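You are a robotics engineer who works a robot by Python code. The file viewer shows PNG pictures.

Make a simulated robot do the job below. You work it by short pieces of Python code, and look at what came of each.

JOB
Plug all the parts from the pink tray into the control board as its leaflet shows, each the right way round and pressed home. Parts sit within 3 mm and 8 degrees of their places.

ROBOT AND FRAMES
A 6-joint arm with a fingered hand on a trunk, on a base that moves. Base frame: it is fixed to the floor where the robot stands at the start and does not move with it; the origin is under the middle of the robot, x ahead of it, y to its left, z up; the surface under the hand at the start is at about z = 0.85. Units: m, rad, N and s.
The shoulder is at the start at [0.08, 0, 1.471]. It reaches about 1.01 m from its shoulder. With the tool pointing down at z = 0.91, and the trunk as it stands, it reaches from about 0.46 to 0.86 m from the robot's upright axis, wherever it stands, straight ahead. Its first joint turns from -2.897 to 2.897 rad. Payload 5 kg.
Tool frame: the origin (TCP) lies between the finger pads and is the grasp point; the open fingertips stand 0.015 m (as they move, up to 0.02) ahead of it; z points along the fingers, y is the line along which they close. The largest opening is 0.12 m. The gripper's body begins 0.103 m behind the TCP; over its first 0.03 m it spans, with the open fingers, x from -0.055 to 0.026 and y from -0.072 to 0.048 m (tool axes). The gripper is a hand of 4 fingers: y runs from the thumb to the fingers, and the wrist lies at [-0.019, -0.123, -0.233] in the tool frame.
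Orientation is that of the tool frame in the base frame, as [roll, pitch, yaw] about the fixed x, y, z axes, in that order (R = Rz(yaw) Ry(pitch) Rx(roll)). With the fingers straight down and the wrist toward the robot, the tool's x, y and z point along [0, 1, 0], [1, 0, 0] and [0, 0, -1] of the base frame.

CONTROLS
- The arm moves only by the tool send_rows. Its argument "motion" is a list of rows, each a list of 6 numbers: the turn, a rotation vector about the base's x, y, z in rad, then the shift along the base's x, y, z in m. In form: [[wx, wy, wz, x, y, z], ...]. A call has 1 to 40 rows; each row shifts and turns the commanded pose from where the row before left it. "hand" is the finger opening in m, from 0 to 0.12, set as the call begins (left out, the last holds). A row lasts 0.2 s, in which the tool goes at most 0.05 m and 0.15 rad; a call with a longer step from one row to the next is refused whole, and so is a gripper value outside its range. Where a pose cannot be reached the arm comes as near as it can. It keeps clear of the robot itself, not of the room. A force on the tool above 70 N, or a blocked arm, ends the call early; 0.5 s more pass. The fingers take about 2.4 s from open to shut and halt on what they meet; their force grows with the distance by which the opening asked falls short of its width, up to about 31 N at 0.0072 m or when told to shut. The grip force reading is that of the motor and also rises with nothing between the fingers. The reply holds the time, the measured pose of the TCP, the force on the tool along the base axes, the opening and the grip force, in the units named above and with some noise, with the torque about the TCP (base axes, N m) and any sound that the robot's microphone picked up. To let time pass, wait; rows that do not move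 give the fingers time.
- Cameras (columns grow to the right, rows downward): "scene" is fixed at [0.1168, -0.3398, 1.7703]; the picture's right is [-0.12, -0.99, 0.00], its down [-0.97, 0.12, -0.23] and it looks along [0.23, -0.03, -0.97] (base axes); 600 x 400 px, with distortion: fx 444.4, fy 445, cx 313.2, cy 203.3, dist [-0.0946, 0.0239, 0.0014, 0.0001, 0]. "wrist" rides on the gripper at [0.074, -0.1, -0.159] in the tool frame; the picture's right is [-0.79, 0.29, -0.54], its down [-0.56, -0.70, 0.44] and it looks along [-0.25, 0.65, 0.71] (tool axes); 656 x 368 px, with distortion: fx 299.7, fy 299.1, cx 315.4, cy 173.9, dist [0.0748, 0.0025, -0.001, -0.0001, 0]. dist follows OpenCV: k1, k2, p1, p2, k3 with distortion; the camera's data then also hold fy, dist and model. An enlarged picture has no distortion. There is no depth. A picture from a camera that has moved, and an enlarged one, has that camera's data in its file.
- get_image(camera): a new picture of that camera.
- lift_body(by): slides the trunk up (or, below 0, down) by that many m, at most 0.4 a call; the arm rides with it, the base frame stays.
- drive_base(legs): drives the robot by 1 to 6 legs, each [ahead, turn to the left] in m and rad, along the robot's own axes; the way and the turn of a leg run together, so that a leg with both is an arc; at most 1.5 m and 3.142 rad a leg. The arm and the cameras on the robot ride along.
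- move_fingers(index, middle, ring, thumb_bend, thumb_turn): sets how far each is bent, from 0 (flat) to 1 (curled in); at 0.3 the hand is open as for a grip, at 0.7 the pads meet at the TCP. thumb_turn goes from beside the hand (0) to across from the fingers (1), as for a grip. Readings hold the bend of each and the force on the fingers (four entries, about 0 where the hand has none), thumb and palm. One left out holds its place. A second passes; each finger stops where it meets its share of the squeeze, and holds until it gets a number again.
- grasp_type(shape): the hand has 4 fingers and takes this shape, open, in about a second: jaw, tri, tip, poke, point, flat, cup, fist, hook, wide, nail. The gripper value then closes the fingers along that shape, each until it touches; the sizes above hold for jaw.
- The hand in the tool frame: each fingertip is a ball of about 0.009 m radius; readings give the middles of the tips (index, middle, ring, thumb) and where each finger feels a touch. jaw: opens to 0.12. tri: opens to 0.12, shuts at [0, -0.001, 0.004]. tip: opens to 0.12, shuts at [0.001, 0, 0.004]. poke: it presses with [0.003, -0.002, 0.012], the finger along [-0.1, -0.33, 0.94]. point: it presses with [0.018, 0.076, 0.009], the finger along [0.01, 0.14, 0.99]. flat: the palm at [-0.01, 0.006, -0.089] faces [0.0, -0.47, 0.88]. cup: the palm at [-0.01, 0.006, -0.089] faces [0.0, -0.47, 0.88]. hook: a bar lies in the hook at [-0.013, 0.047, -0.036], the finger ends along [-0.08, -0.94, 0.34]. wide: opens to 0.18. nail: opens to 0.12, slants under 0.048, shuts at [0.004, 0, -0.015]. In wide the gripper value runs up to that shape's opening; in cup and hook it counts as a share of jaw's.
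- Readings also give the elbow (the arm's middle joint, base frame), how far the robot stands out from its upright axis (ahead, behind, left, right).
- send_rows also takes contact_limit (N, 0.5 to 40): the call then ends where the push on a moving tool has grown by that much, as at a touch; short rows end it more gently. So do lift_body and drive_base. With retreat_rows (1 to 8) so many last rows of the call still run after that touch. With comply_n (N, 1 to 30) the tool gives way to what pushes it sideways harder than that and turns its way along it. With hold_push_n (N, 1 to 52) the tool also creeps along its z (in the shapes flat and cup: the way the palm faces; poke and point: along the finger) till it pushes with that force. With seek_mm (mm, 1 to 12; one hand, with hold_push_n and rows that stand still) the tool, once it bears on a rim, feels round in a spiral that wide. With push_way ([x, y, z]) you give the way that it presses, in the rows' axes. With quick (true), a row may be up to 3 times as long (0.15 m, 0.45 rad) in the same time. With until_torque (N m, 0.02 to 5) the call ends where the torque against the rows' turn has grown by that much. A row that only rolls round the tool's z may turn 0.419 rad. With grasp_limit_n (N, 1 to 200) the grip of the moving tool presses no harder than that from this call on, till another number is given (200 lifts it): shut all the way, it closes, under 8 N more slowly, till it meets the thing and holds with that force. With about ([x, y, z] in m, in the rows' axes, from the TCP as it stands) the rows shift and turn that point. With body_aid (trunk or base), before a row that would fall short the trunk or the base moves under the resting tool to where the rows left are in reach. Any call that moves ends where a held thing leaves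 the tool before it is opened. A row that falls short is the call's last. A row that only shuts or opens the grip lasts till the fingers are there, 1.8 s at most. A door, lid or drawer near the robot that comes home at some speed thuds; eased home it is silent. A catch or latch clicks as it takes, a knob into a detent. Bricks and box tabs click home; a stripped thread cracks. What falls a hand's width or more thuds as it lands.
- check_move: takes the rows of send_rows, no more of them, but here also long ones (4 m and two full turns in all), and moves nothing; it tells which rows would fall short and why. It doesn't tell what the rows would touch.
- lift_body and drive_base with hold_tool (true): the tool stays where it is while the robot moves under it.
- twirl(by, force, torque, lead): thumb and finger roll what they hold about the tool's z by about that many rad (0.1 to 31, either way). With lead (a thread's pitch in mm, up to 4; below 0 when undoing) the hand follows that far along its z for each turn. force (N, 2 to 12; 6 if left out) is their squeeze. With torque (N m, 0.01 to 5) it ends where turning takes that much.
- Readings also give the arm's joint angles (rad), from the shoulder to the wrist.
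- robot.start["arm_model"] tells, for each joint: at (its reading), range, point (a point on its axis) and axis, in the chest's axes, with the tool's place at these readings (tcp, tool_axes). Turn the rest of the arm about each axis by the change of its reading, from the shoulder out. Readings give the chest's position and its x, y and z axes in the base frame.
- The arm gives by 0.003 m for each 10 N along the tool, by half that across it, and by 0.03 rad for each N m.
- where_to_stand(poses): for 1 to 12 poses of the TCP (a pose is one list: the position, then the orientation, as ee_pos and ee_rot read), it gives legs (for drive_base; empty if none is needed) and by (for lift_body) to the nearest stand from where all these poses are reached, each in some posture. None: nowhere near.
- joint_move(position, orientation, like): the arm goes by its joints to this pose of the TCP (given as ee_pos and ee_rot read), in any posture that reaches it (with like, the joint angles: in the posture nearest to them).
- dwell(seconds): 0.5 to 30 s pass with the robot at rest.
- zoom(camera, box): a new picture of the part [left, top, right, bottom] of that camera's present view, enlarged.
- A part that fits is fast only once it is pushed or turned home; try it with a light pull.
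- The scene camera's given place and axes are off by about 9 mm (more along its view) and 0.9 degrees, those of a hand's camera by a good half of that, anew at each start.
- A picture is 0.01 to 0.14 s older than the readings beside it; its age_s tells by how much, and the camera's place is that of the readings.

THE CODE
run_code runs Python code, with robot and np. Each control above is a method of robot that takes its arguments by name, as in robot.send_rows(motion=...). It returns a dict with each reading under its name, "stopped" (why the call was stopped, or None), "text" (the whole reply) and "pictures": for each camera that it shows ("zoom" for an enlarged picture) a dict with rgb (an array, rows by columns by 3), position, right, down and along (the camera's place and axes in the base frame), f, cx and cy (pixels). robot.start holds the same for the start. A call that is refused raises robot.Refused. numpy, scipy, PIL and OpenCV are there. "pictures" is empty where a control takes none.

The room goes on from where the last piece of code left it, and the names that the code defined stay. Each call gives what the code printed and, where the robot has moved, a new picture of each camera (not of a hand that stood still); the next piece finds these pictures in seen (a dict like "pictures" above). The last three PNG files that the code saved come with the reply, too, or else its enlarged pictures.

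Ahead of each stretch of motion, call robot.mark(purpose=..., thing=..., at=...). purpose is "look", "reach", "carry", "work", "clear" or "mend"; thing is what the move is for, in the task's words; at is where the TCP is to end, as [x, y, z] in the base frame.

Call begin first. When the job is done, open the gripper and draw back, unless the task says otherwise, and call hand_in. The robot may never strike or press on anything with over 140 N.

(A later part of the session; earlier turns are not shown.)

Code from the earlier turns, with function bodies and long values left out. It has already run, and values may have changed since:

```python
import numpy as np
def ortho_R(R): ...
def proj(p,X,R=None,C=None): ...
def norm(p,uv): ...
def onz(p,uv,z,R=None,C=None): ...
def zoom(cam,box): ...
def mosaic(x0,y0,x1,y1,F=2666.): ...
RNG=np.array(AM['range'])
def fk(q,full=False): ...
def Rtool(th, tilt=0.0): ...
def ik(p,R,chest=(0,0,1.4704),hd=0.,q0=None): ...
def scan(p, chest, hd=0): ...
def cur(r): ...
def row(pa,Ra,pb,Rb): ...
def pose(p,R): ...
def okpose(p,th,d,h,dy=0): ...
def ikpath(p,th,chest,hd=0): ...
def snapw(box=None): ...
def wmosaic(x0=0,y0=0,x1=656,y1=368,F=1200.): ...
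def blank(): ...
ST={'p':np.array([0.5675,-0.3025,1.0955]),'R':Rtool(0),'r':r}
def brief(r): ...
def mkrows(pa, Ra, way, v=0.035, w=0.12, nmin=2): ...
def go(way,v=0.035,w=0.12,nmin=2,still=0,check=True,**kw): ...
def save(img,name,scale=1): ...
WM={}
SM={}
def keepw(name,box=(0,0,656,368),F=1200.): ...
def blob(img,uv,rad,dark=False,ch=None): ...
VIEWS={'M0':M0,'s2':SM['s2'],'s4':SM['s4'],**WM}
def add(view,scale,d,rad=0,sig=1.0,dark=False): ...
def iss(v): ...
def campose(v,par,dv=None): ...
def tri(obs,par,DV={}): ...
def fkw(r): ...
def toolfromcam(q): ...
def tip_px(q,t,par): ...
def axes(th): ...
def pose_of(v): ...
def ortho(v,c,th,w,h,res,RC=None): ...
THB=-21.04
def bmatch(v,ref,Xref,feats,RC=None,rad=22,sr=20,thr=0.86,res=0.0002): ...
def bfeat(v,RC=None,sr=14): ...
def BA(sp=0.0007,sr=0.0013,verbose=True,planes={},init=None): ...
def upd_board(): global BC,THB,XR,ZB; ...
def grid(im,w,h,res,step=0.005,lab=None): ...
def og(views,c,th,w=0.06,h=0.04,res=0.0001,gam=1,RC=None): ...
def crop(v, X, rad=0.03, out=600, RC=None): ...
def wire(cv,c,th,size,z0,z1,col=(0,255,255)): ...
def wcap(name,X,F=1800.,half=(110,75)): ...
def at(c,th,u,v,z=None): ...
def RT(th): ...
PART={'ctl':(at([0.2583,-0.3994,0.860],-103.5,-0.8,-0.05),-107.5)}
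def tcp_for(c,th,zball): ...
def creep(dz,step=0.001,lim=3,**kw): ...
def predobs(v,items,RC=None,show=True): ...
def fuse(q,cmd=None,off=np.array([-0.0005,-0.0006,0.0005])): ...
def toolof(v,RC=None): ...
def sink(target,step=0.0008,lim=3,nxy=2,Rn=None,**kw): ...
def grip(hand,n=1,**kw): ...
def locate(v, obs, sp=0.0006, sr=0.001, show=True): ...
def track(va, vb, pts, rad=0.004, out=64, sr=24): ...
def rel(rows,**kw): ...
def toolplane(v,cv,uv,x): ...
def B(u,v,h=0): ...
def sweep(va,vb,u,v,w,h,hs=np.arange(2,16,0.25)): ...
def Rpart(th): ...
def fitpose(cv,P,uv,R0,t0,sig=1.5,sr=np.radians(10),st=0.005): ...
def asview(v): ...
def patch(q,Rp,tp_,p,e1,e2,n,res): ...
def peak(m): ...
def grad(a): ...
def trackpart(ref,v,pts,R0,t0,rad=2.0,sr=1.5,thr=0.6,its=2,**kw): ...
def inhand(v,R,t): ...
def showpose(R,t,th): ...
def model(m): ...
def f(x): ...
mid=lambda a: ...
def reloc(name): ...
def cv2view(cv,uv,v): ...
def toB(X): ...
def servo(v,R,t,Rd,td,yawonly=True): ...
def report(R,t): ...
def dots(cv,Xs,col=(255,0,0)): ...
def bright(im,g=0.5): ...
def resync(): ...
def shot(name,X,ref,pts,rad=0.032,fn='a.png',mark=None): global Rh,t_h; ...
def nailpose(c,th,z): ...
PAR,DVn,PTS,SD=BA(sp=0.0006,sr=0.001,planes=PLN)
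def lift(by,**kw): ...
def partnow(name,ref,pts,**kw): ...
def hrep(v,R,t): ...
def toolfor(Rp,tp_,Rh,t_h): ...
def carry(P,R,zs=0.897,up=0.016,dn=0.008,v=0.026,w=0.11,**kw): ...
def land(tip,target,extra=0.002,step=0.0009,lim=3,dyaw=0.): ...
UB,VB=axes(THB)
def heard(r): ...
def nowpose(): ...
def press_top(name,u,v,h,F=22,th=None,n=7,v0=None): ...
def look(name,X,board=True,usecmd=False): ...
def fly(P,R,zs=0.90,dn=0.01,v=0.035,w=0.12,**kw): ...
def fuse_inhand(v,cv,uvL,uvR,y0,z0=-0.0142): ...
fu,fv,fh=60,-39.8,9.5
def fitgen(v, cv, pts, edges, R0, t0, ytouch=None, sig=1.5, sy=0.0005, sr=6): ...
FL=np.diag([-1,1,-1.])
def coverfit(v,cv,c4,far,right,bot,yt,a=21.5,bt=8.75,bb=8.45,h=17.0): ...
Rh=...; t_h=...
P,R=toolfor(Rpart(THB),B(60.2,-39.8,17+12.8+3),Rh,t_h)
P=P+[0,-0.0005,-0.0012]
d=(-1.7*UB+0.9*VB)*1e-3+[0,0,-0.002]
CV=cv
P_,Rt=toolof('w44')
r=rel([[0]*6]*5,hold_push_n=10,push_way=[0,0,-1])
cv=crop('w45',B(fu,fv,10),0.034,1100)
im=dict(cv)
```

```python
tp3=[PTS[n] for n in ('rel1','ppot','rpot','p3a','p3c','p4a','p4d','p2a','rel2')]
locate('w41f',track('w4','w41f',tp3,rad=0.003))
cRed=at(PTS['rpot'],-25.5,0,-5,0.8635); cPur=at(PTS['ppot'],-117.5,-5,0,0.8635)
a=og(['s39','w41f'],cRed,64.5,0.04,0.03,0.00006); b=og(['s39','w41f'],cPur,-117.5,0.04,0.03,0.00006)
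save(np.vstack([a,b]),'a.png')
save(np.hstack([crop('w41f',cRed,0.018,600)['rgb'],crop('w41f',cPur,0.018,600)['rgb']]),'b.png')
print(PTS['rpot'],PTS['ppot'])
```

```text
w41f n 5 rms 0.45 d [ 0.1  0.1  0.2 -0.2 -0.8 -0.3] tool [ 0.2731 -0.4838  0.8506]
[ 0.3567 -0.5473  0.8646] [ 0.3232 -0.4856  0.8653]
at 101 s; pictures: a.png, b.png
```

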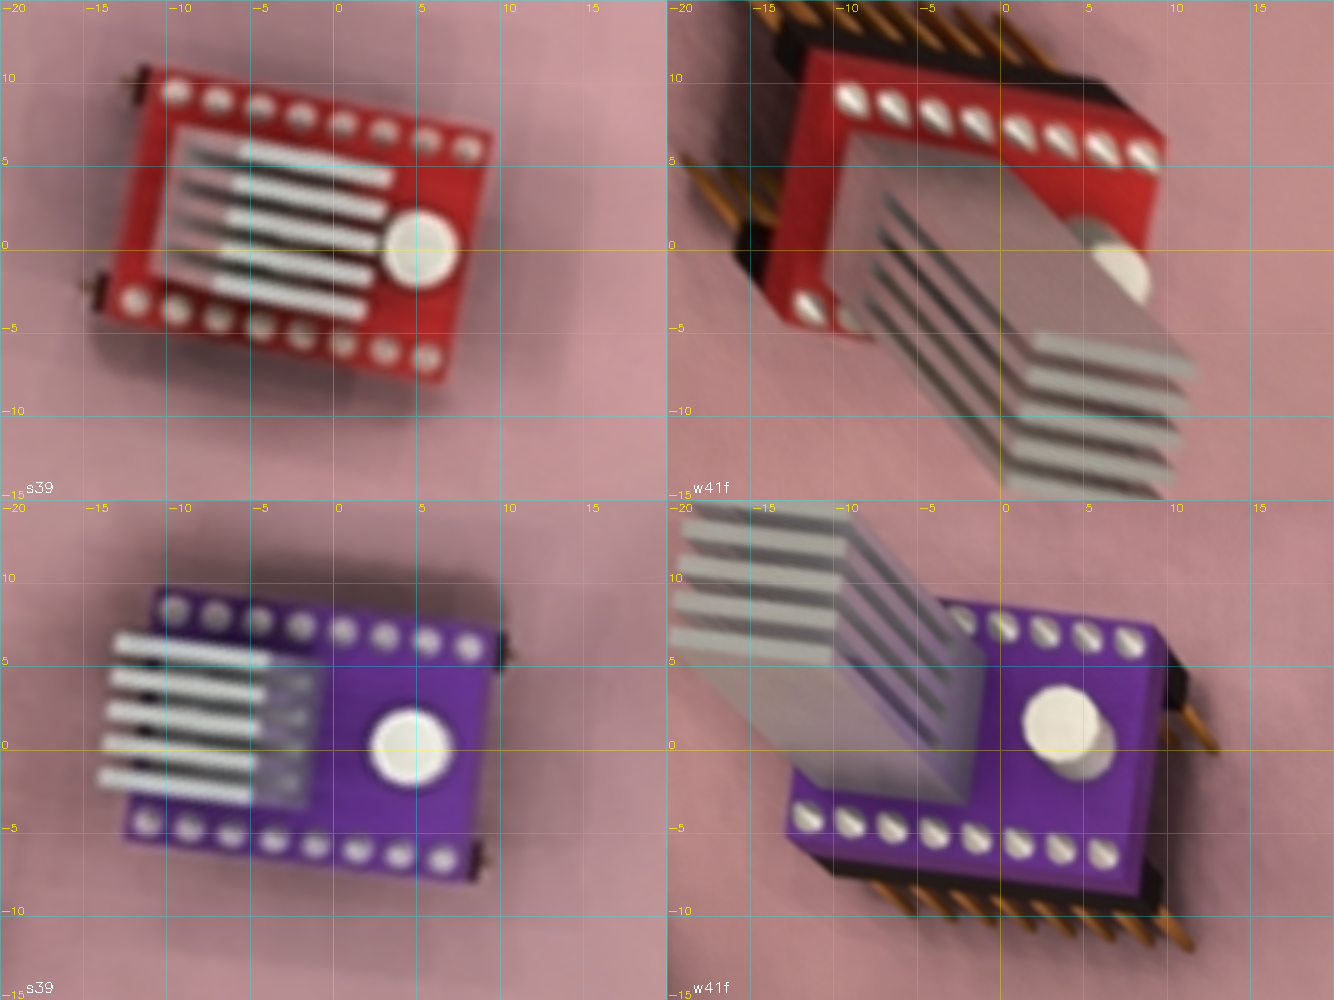

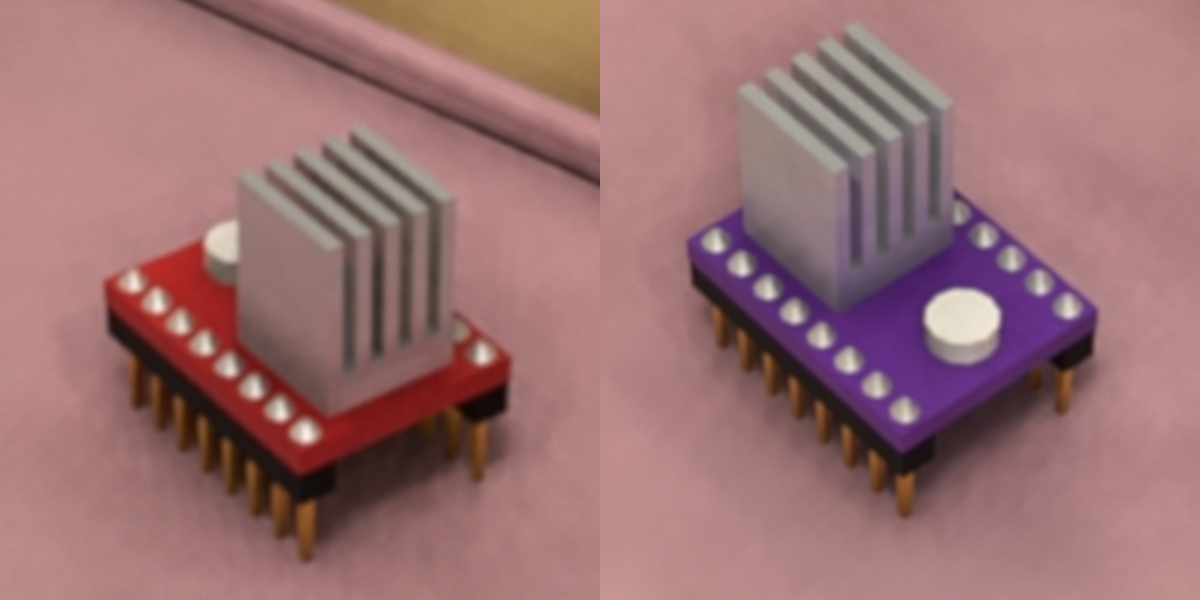

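```python
cRed=at(cRed,64.5,-1.93,1.45); thRed=53.5; cPur=at(cPur,-117.5,-1.53,0.93); thPur=-124.8
print(cRed,cPur)
hsR=at(cRed,thRed,-4.2,0); hsP=at(cPur,thPur,-4.2,0)
def tcpxy(c,th,z): return nailpose(c,th,z)[0]
tests=[('red',tcpxy(hsR,thRed,0.858),thRed-2),('s_red',tcpxy(B(-74,3),THB,0.878),THB-2),('pur',tcpxy(hsP,thPur,0.858),thPur-2),('rel2',np.array([0.411,-0.586,0.862]),-105),('p4',np.array([0.374,-0.461,0.872]),47),('s_p4',B(8,43,22),-111),('s_knob',B(64,42,5),-111)]
for h in (0.03,0,-0.03,-0.06,-0.09,-0.12,-0.15):
    out=[]
    for n,p,t in tests:
        q,e,m=ikpath(p,t,np.array([-0.08,0,1.4704+h])); q2,e2,m2=ikpath(p+[0,0,0.035],t,np.array([-0.08,0,1.4704+h]))
        out.append('%s e%.0f q4 %.2f m %.2f/%.2f'%(n,e*1e3,q[3],RNG[5,1]+q[5],RNG[5,1]+q2[5]))
    print(h,' | '.join(out))
a=og(['s39','w41f'],[0.3555,-0.3875,0.885],-70.5,0.04,0.03,0.00008); b=og(['s39','w41f'],[0.411,-0.583,0.885],-105.5,0.04,0.03,0.00008)
save(np.vstack([a,b]),'a.png')
a=og(['s39','w41f'],PTS['p4a']*0.5+PTS['p4d']*0.5,137.5,0.04,0.03,0.00008); b=og(['s39','w41f'],PTS['p3a']*0.5+PTS['p3c']*0.5,-80.5,0.04,0.03,0.00008);c_=og(['s39','w41f'],PTS['p2a']*0.5+PTS['p2b']*0.5,-32.5,0.04,0.03,0.00008)
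save(np.vstack([a,b,c_]),'b.png')
```

```text
[ 0.3511 -0.543   0.8635] [ 0.3286 -0.4894  0.8635]
0.03 red e44 q4 0.21 m 0.68/0.60 | s_red e0 q4 1.88 m 0.91/0.81 | pur e0 q4 1.09 m 0.56/0.47 | rel2 e0 q4 0.42 m 1.05/0.89 | p4 e1 q4 0.21 m 0.61/0.39 | s_p4 e0 q4 1.53 m 0.28/0.20 | s_knob e0 q4 1.48 m 0.39/0.31
0 red e35 q4 0.21 m 0.62/0.54 | s_red e0 q4 1.96 m 0.82/0.72 | pur e0 q4 1.20 m 0.48/0.40 | rel2 e0 q4 0.67 m 0.91/0.80 | p4 e0 q4 0.58 m 0.41/0.29 | s_p4 e0 q4 1.61 m 0.21/0.13 | s_knob e0 q4 1.56 m 0.32/0.24
-0.03 red e26 q4 0.21 m 0.55/0.48 | s_red e0 q4 2.04 m 0.73/0.63 | pur e0 q4 1.29 m 0.41/0.33 | rel2 e0 q4 0.82 m 0.81/0.71 | p4 e0 q4 0.75 m 0.30/0.20 | s_p4 e0 q4 1.68 m 0.15/0.07 | s_knob e0 q4 1.64 m 0.25/0.18
-0.06 red e18 q4 0.21 m 0.49/0.42 | s_red e0 q4 2.11 m 0.64/0.53 | pur e0 q4 1.37 m 0.34/0.26 | rel2 e0 q4 0.94 m 0.73/0.64 | p4 e0 q4 0.87 m 0.22/0.13 | s_p4 e0 q4 1.74 m 0.08/0.01 | s_knob e0 q4 1.71 m 0.19/0.11
-0.09 red e11 q4 0.21 m 0.43/0.36 | s_red e0 q4 2.18 m 0.55/0.43 | pur e0 q4 1.44 m 0.28/0.20 | rel2 e0 q4 1.03 m 0.65/0.57 | p4 e0 q4 0.97 m 0.14/0.07 | s_p4 e0 q4 1.80 m 0.02/-0.05 | s_knob e0 q4 1.77 m 0.12/0.05
-0.12 red e5 q4 0.21 m 0.37/0.22 | s_red e0 q4 2.24 m 0.45/0.34 | pur e0 q4 1.50 m 0.21/0.14 | rel2 e0 q4 1.10 m 0.58/0.50 | p4 e0 q4 1.05 m 0.08/0.01 | s_p4 e0 q4 1.85 m -0.04/-0.11 | s_knob e0 q4 1.82 m 0.06/-0.01
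-0.15 red e0 q4 0.36 m 0.25/0.12 | s_red e0 q4 2.29 m 0.35/0.23 | pur e0 q4 1.56 m 0.15/0.08 | rel2 e0 q4 1.17 m 0.51/0.44 | p4 e0 q4 1.11 m 0.02/-0.05 | s_p4 e0 q4 1.90 m -0.10/-0.17 | s_knob e0 q4 1.87 m -0.00/-0.07
at 101 s; pictures: a.png, b.png
```

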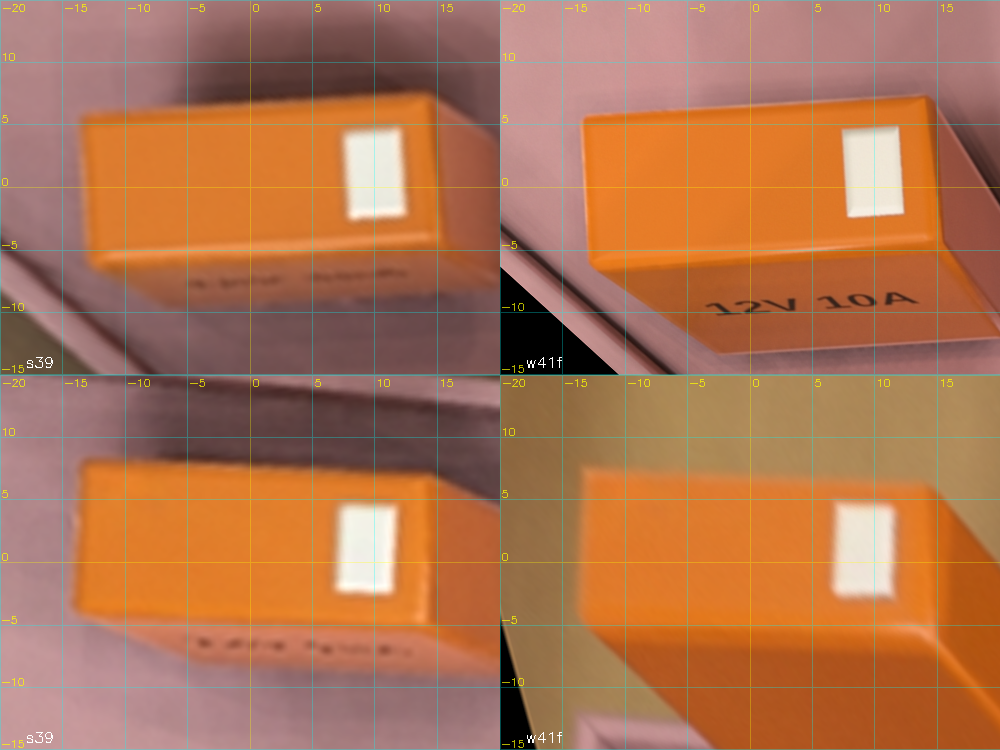

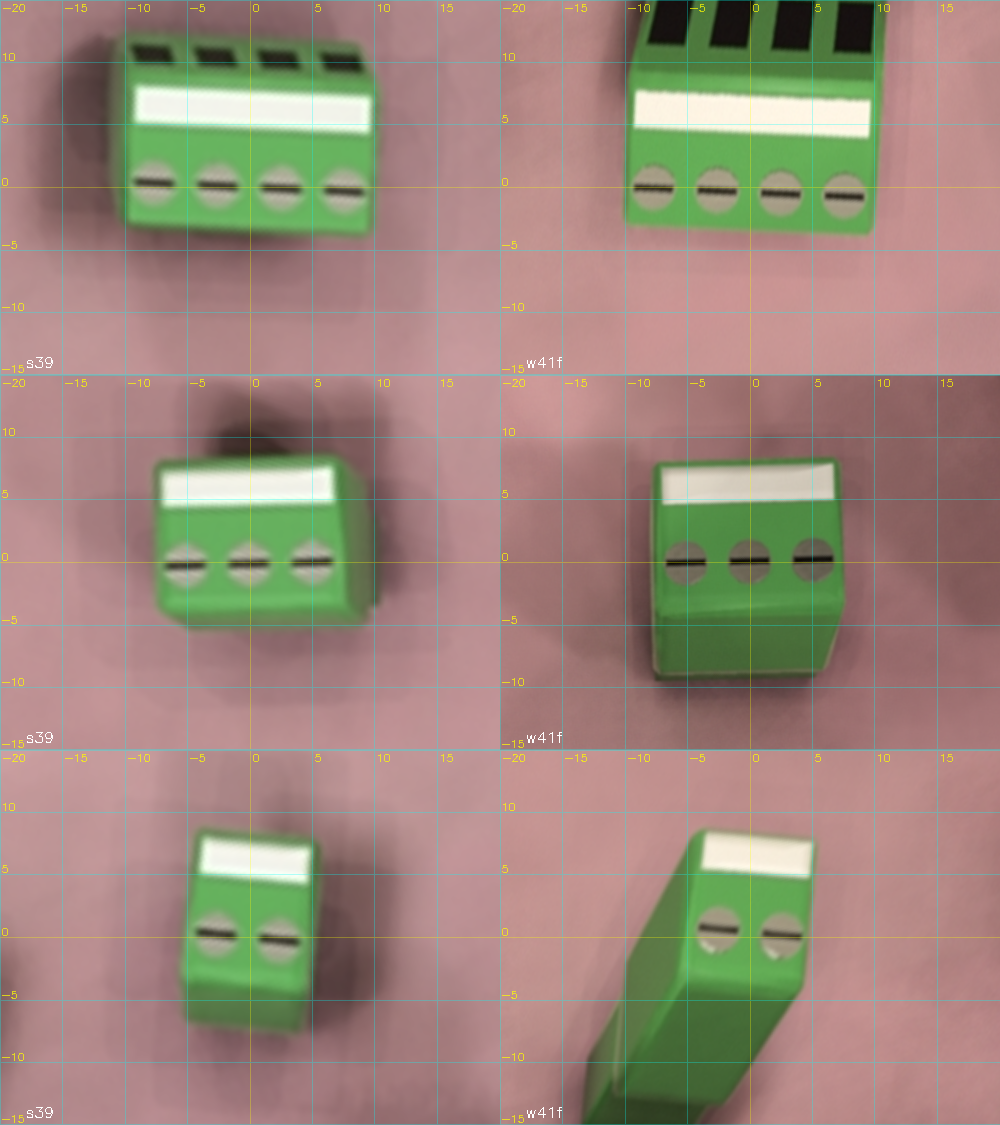

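```python
PART['rel1']=(at([0.3555,-0.3875,0.885],-70.5,0.9,0.6),-70.5+3.7); PART['rel2']=(at([0.411,-0.583,0.885],-105.5,0.2,1.4),-105.5-2.2)
PART['p4']=(at(PTS['p4a']*0.5+PTS['p4d']*0.5,137.5,0.0,2.3),137.5-2.5); PART['p3']=(at(PTS['p3a']*0.5+PTS['p3c']*0.5,-80.5,-0.2,2.3),-80.5+1.5); PART['p2']=(at(PTS['p2a']*0.5+PTS['p2b']*0.5,-32.5,0.0,2.3),-32.5-5)
ST['p']=np.r_[toolof('w45')[0][:2]-[0.0008,0],0.8682-0.0045]
robot.mark(purpose='clear',thing='fuse cover',at=list(map(float,ST['p']+[0,0,0.022])))
r=rel([[0,0,0,0,0,0.005],[0,0,0,0,0,0.001]])
r=rel([[0]*6,[0,0,0,0,0,0.005],[0,0,0,0,0,0.012]],hand=0.0205)
Pg,Rg=nailpose(hsR,thRed,0.8588); hover=Pg+[0,0,0.095+0.008]
robot.mark(purpose='reach',thing='red driver',at=list(map(float,Pg)))
ST['p']=0.4*ST['p']+0.6*(nowpose()+[0,0,0.001])
p0_=ST['p'].copy()
r=go([(p0_+[0,0,0.02],ST['R']),(p0_*0.8+hover*0.2+[0,0,0.03],Rtool(-10)),(hover,Rg)],hand=0.017,still=1)
look('w46',cRed,board=False); print(ST['p'],toolof('w46')[0])
save(WM['w46f']['rgb'],'a.png',0.6); save(og(['w46','s39'],cRed,thRed,0.04,0.03,0.00008),'b.png')
SM['s46']=mosaic(195,140,315,240); VIEWS['s46']=SM['s46']; save(SM['s46']['rgb'],'c.png')
```

```text
t 101.5 p [ 0.3173 -0.2915  0.869 ] th -25.01 z [ 0.069  -0.0023 -0.9976] F [0.8, -3.6, -1.8] M [0.04, 0.01, -0.01] open 0.0111 grip 9.4 stop None
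tips [0.0045, 0.0148, -0.0143] [0.0034, -0.0179, -0.0171] ff [8.1, 0.0, 0.0, 0.1, 6.0, 0.1] touch [[0.0031, 0.0068, -0.0132], None, None, [0.003, -0.0102, -0.0161]] meanF None sound None
t 103.4 p [ 0.3178 -0.2898  0.8859] th -25.00 z [ 0.0668 -0.0024 -0.9978] F [-0.6, -0.2, 0.4] M [0.02, 0.03, 0.01] open 0.0218 grip 0.2 stop None
tips [0.0039, 0.0197, -0.0156] [0.0035, -0.0213, -0.016] ff [0.0, 0.1, 0.0, 0.1, 0.0, 0.0] touch None meanF None sound None
t 106.9 p [ 0.352  -0.5411  0.9609] th 51.63 z [-0.0036  0.0036 -1.    ] F [0.0, -0.2, 0.4] M [-0.03, 0.02, 0.0] open 0.0169 grip 0.0 stop None
[ 0.3513 -0.5427  0.9618] [ 0.3511 -0.5419  0.9607]
at 107 s; pictures: scene, wrist, a.png, b.png, c.png
```

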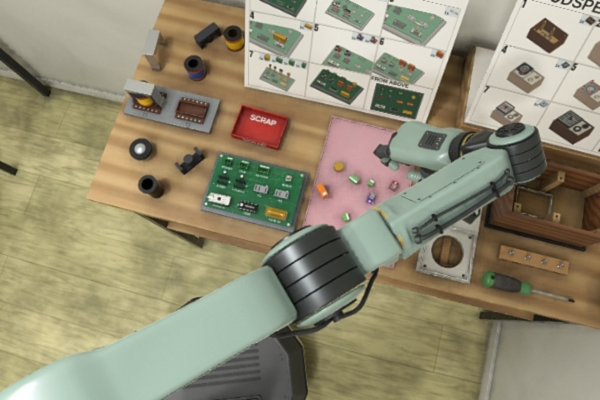

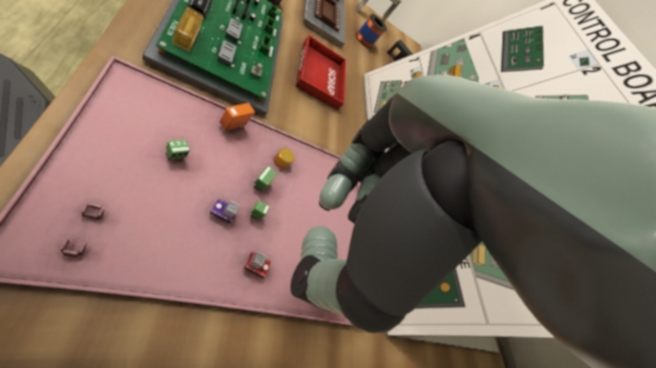

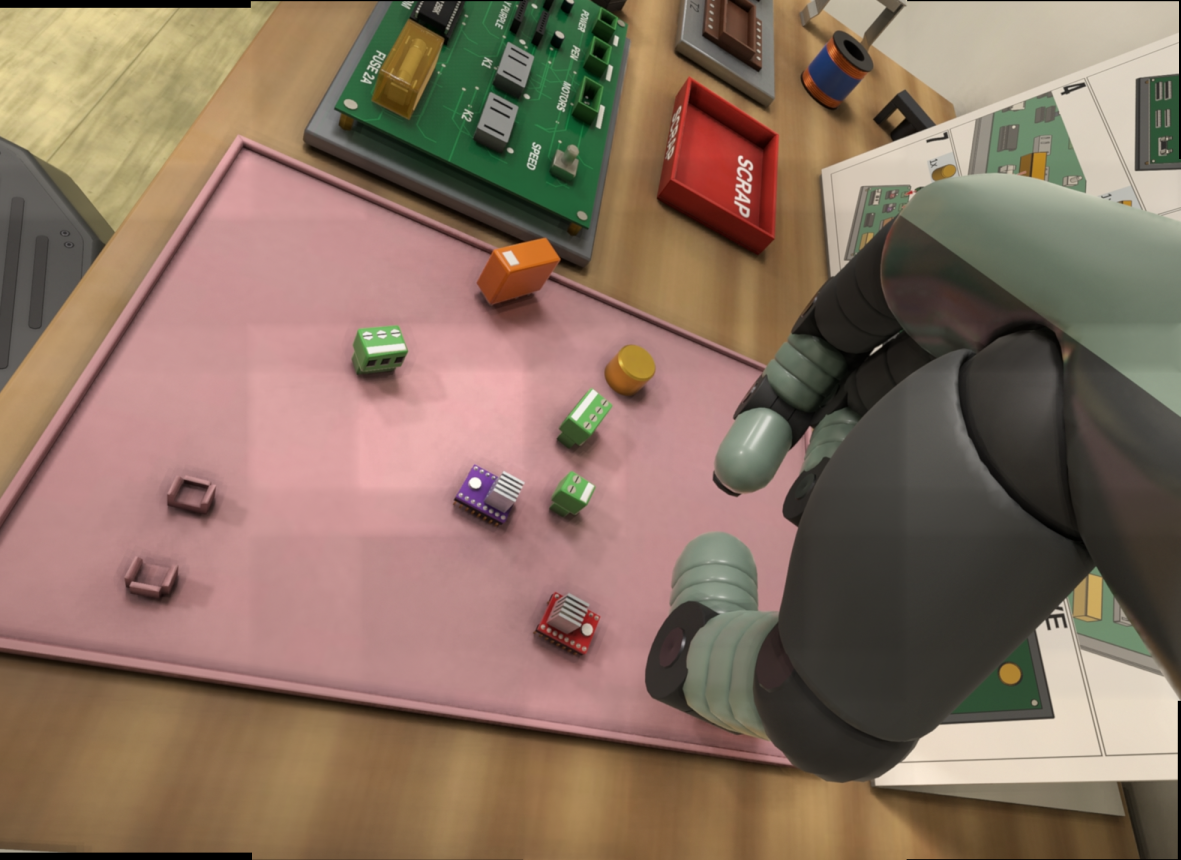

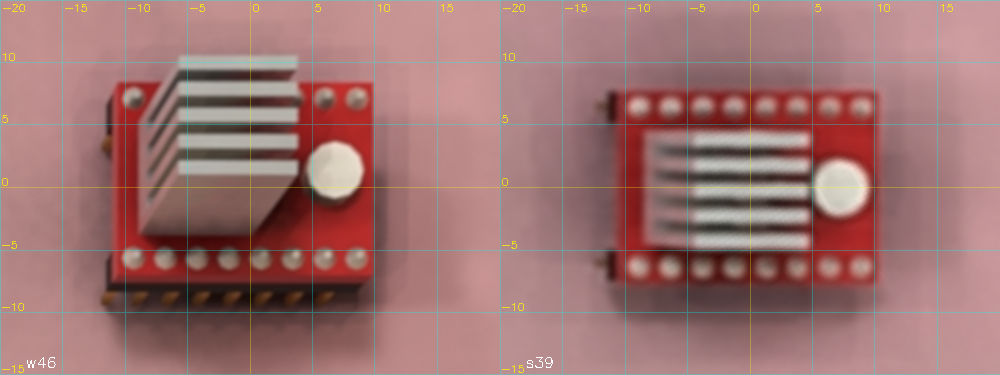

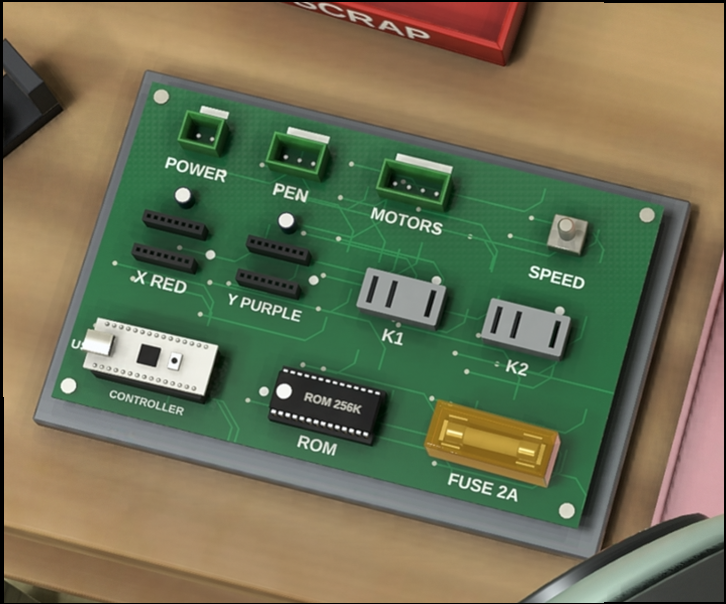

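```python
ST['p'][2]=0.9610
r=lift(-0.094)
ST['p'][2]=0.5*ST['p'][2]+0.5*nowpose()[2]
if not r['stopped'] and np.linalg.norm(r['contact_force'])<3:
    r=go([(Pg,Rg)],v=0.003,contact_limit=2.5)
look('w47',cRed,board=False); print(ST['p'],toolof('w47')[0],r['fingertips'])
save(crop('w47',cRed+[0,0,0.004],0.03,900)['rgb'],'a.png'); save(og(['w47'],cRed,thRed,0.05,0.04,0.00008),'b.png')
```

```text
t 108.5 p [ 0.3512 -0.5429  0.8667] th 51.46 z [-0.0058  0.0039 -1.    ] F [-0.1, -0.7, -0.3] M [-0.02, 0.01, 0.01] open 0.0169 grip 0.0 stop None
t 109.6 p [ 0.3502 -0.543   0.8575] th 51.46 z [-0.0045  0.0056 -1.    ] F [0.5, 0.0, 1.0] M [-0.01, -0.01, 0.02] open 0.0169 grip 0.0 stop None
[ 0.3513 -0.5427  0.8588] [ 0.3501 -0.5428  0.8577] [[0.0039, 0.0183, -0.0148], [-0.0124, -0.0052, -0.0561], [-0.0335, -0.0083, -0.0662], [0.003, -0.0202, -0.017]]
at 110 s; pictures: scene, wrist, a.png, b.png
```

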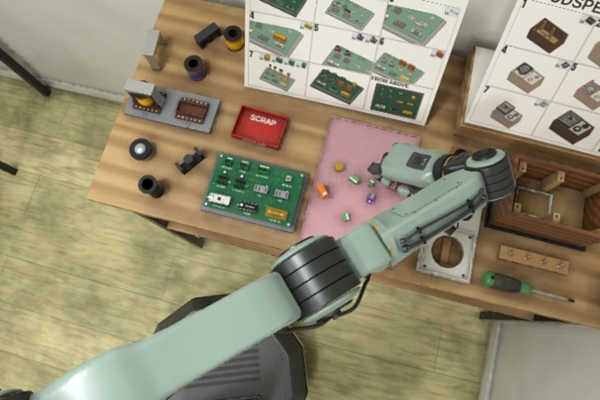

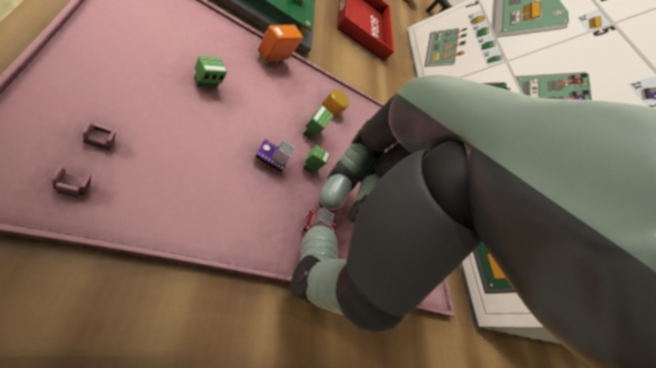

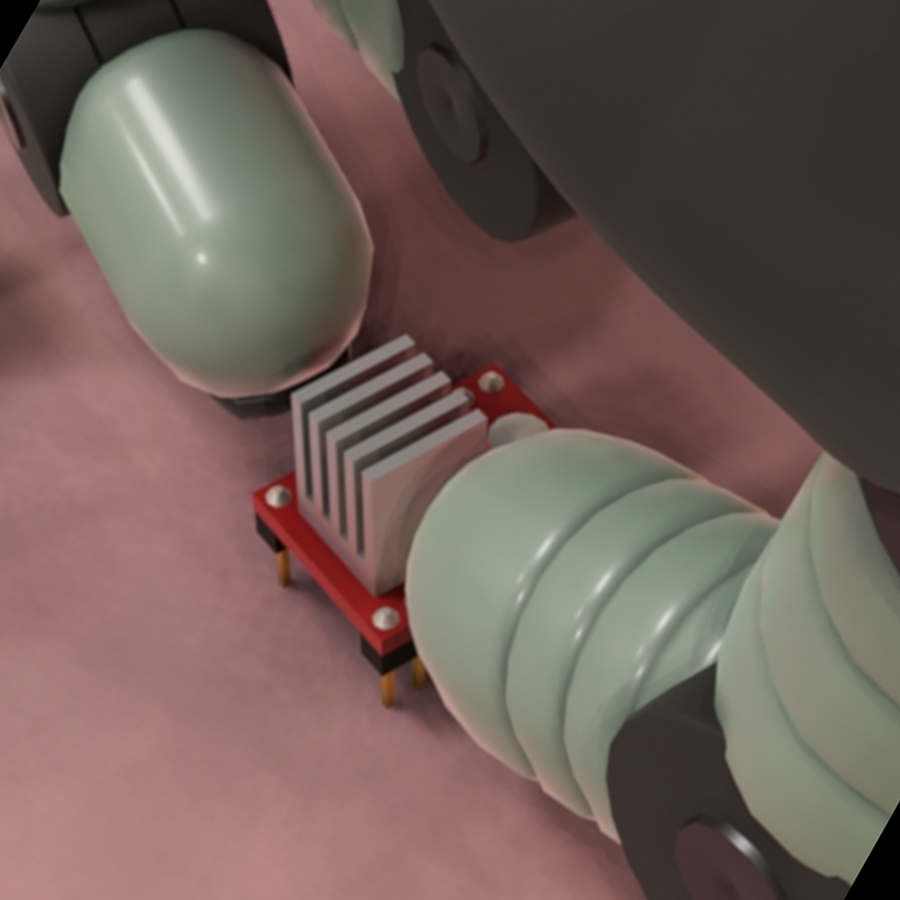

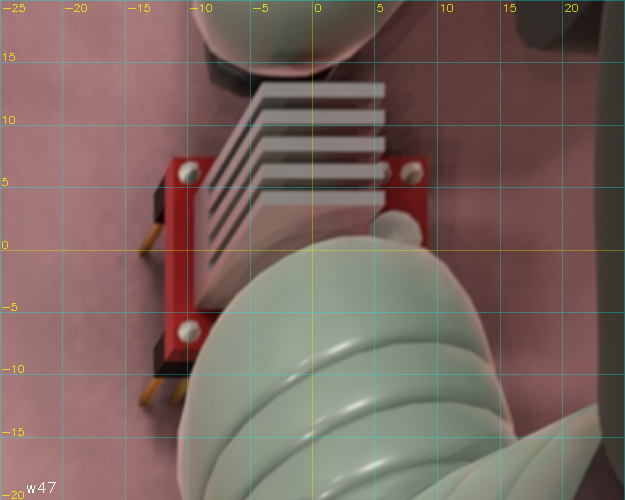

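```python
cv=crop('w47',hsR+[0,0,0.004],0.03,900); save(bright(cv['rgb'],0.7),'a.png')
save(bright(VIEWS['s46']['rgb'],0.7),'b.png')
save(og(['s39'],np.array([0.36,-0.48,0.868]),THB,0.26,0.26,0.00025),'c.png')
```

```text
at 110 s; pictures: a.png, b.png, c.png
```

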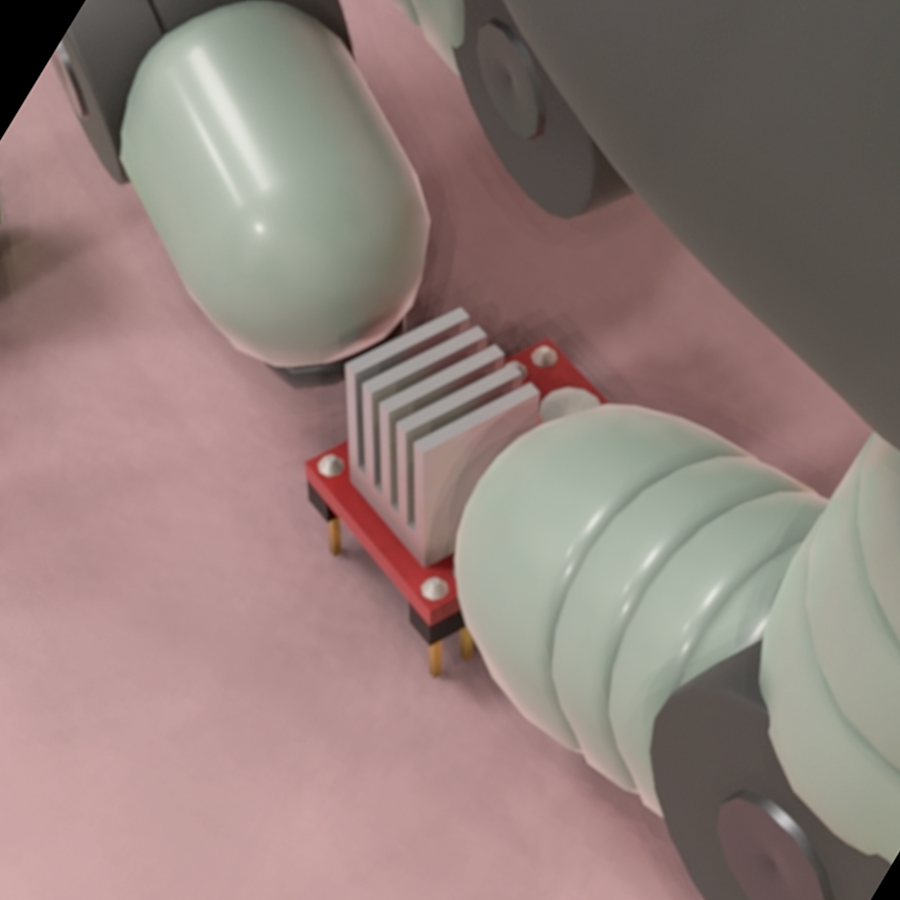

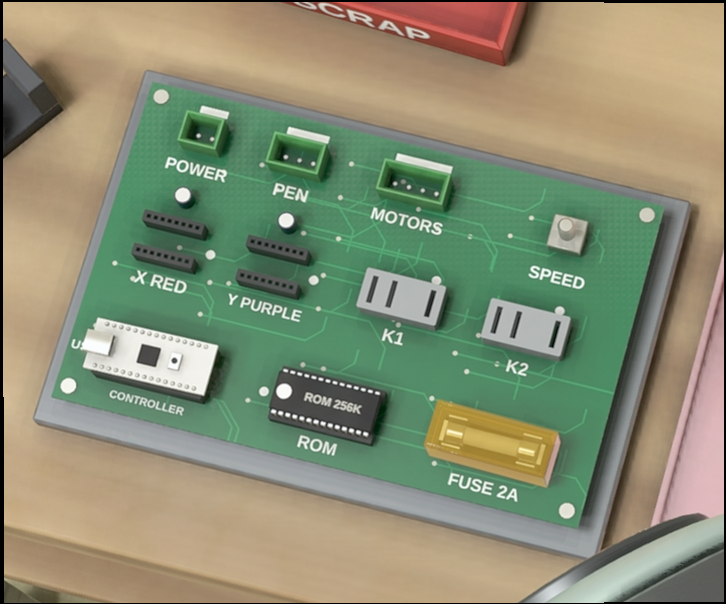

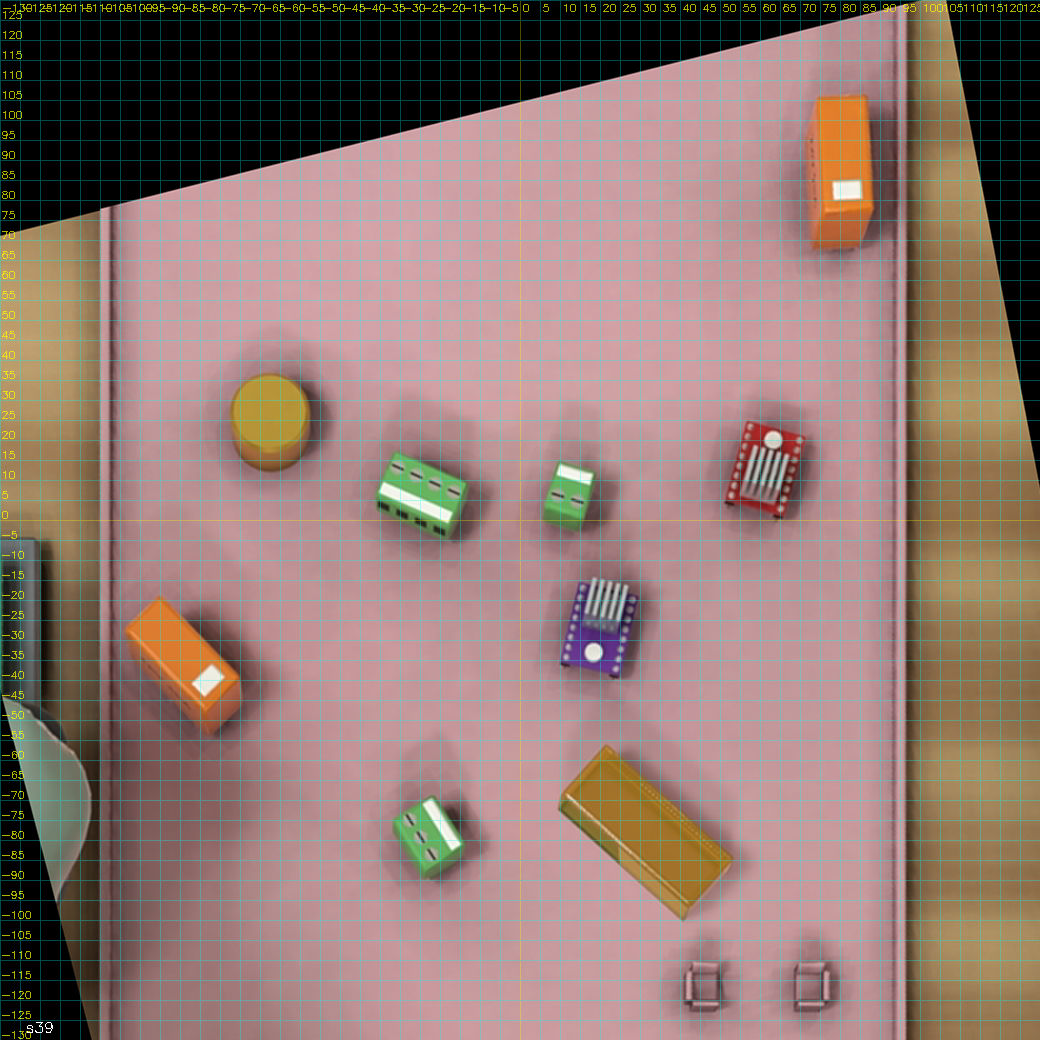

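```python
robot.mark(purpose='reach',thing='red driver',at=[0.3513,-0.5427,0.8596])
r=rel([[0,0,0,0,0,0.0008]])
r=grip(0.0,grasp_limit_n=9)
q=wcap('w48',hsR,half=(75,60)); fuse(q)
cv=crop('w48',hsR+[0,0,0.004],0.03,900); save(bright(cv['rgb'],0.7),'a.png')
```

```text
t 109.9 p [ 0.3503 -0.5433  0.8576] th 51.46 z [-0.0058  0.0039 -1.    ] F [0.0, 1.1, -0.3] M [-0.01, 0.01, -0.02] open 0.0169 grip 0.0 stop None
tips [0.0039, 0.0183, -0.0148] [0.003, -0.0202, -0.017] ff [0.1, 0.1, 0.0, 0.1, 0.1, 0.1] touch None meanF None sound None
t 111.2 p [ 0.3503 -0.5432  0.8575] th 51.46 z [-0.0058  0.0039 -1.    ] F [-0.5, -0.9, -0.4] M [-0.03, 0.03, 0.01] open 0.0069 grip 9.1 stop None
tips [0.0054, 0.0112, -0.0153] [0.0029, -0.0124, -0.0183] ff [5.4, 0.0, 0.0, 0.0, 5.6, 0.1] touch [[0.0032, 0.0042, -0.0144], None, None, [0.0025, -0.0056, -0.0163]]
at 111 s; pictures: scene, wrist, a.png
```

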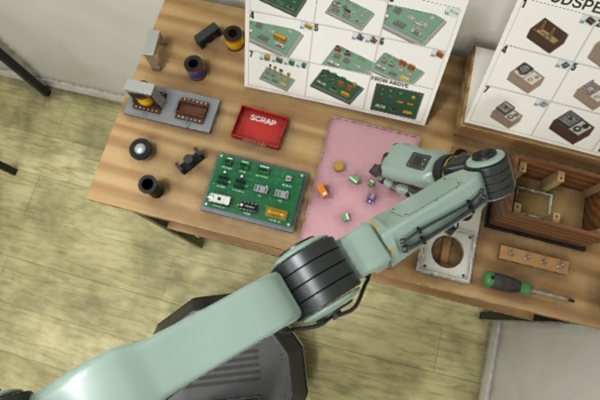

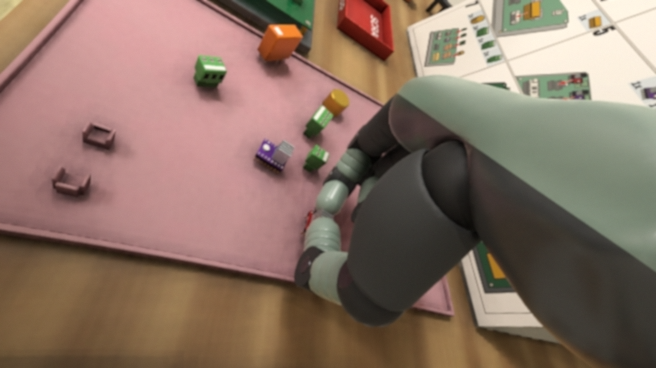

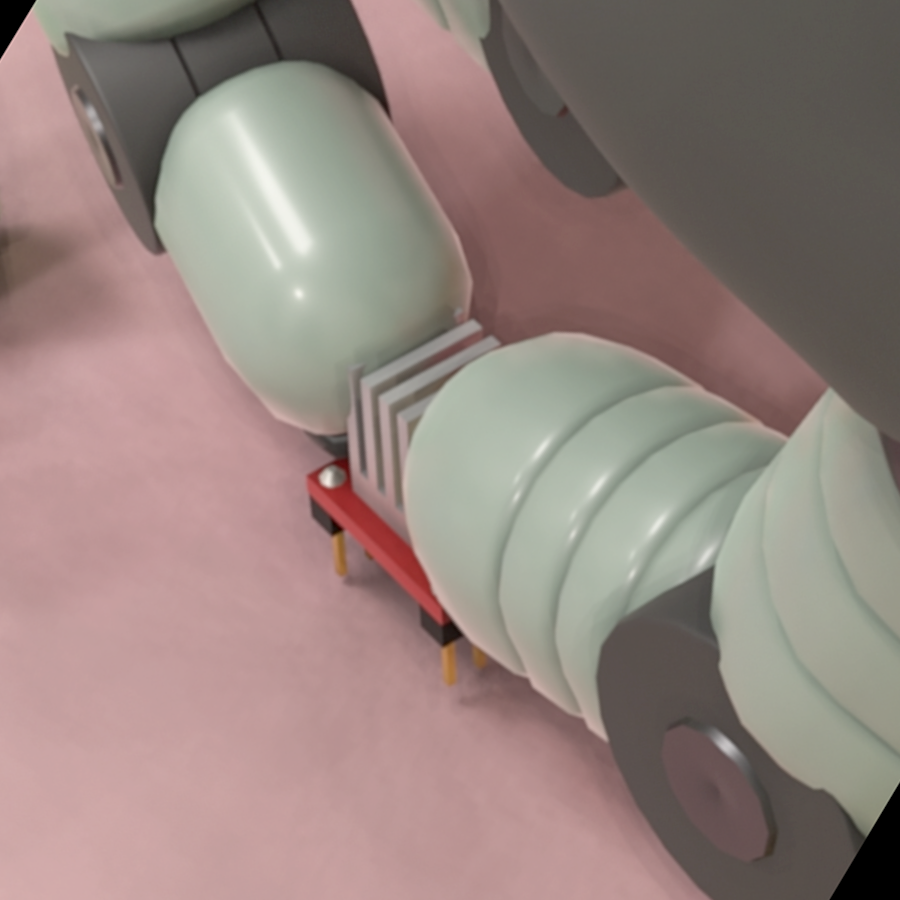

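```python
robot.mark(purpose='carry',thing='red driver',at=list(map(float,B(-74,3,8))))
r=lift(0.04); print(r['fingertips'],r.get('touch'),r['finger forces'])
X=hsR+[0,0,0.04]
q=wcap('w49',X,half=(75,60)); fuse(q)
cv49=crop('w49',X+[0,0,0.0],0.018,1000); save(bright(cv49['rgb'],0.7),'a.png')
cv47=crop('w47',hsR,0.018,1000); save(bright(cv47['rgb'],0.7),'b.png')
```

```text
t 112.3 p [ 0.3514 -0.5427  0.8977] th 51.46 z [-0.0058  0.0039 -1.    ] F [0.0, 0.4, -0.2] M [0.02, -0.01, -0.03] open 0.0039 grip 8.7 stop None
[[0.0061, 0.0101, -0.015], [-0.0121, -0.0022, -0.0688], [-0.0342, -0.0053, -0.0778], [0.0036, -0.0122, -0.0172]] [[0.0038, 0.0036, -0.0141], None, None, [0.003, -0.0056, -0.015]] [7.5, 0.0, 0.0, 0.1, 7.6, 0.1]
at 112 s; pictures: scene, wrist, a.png, b.png
```

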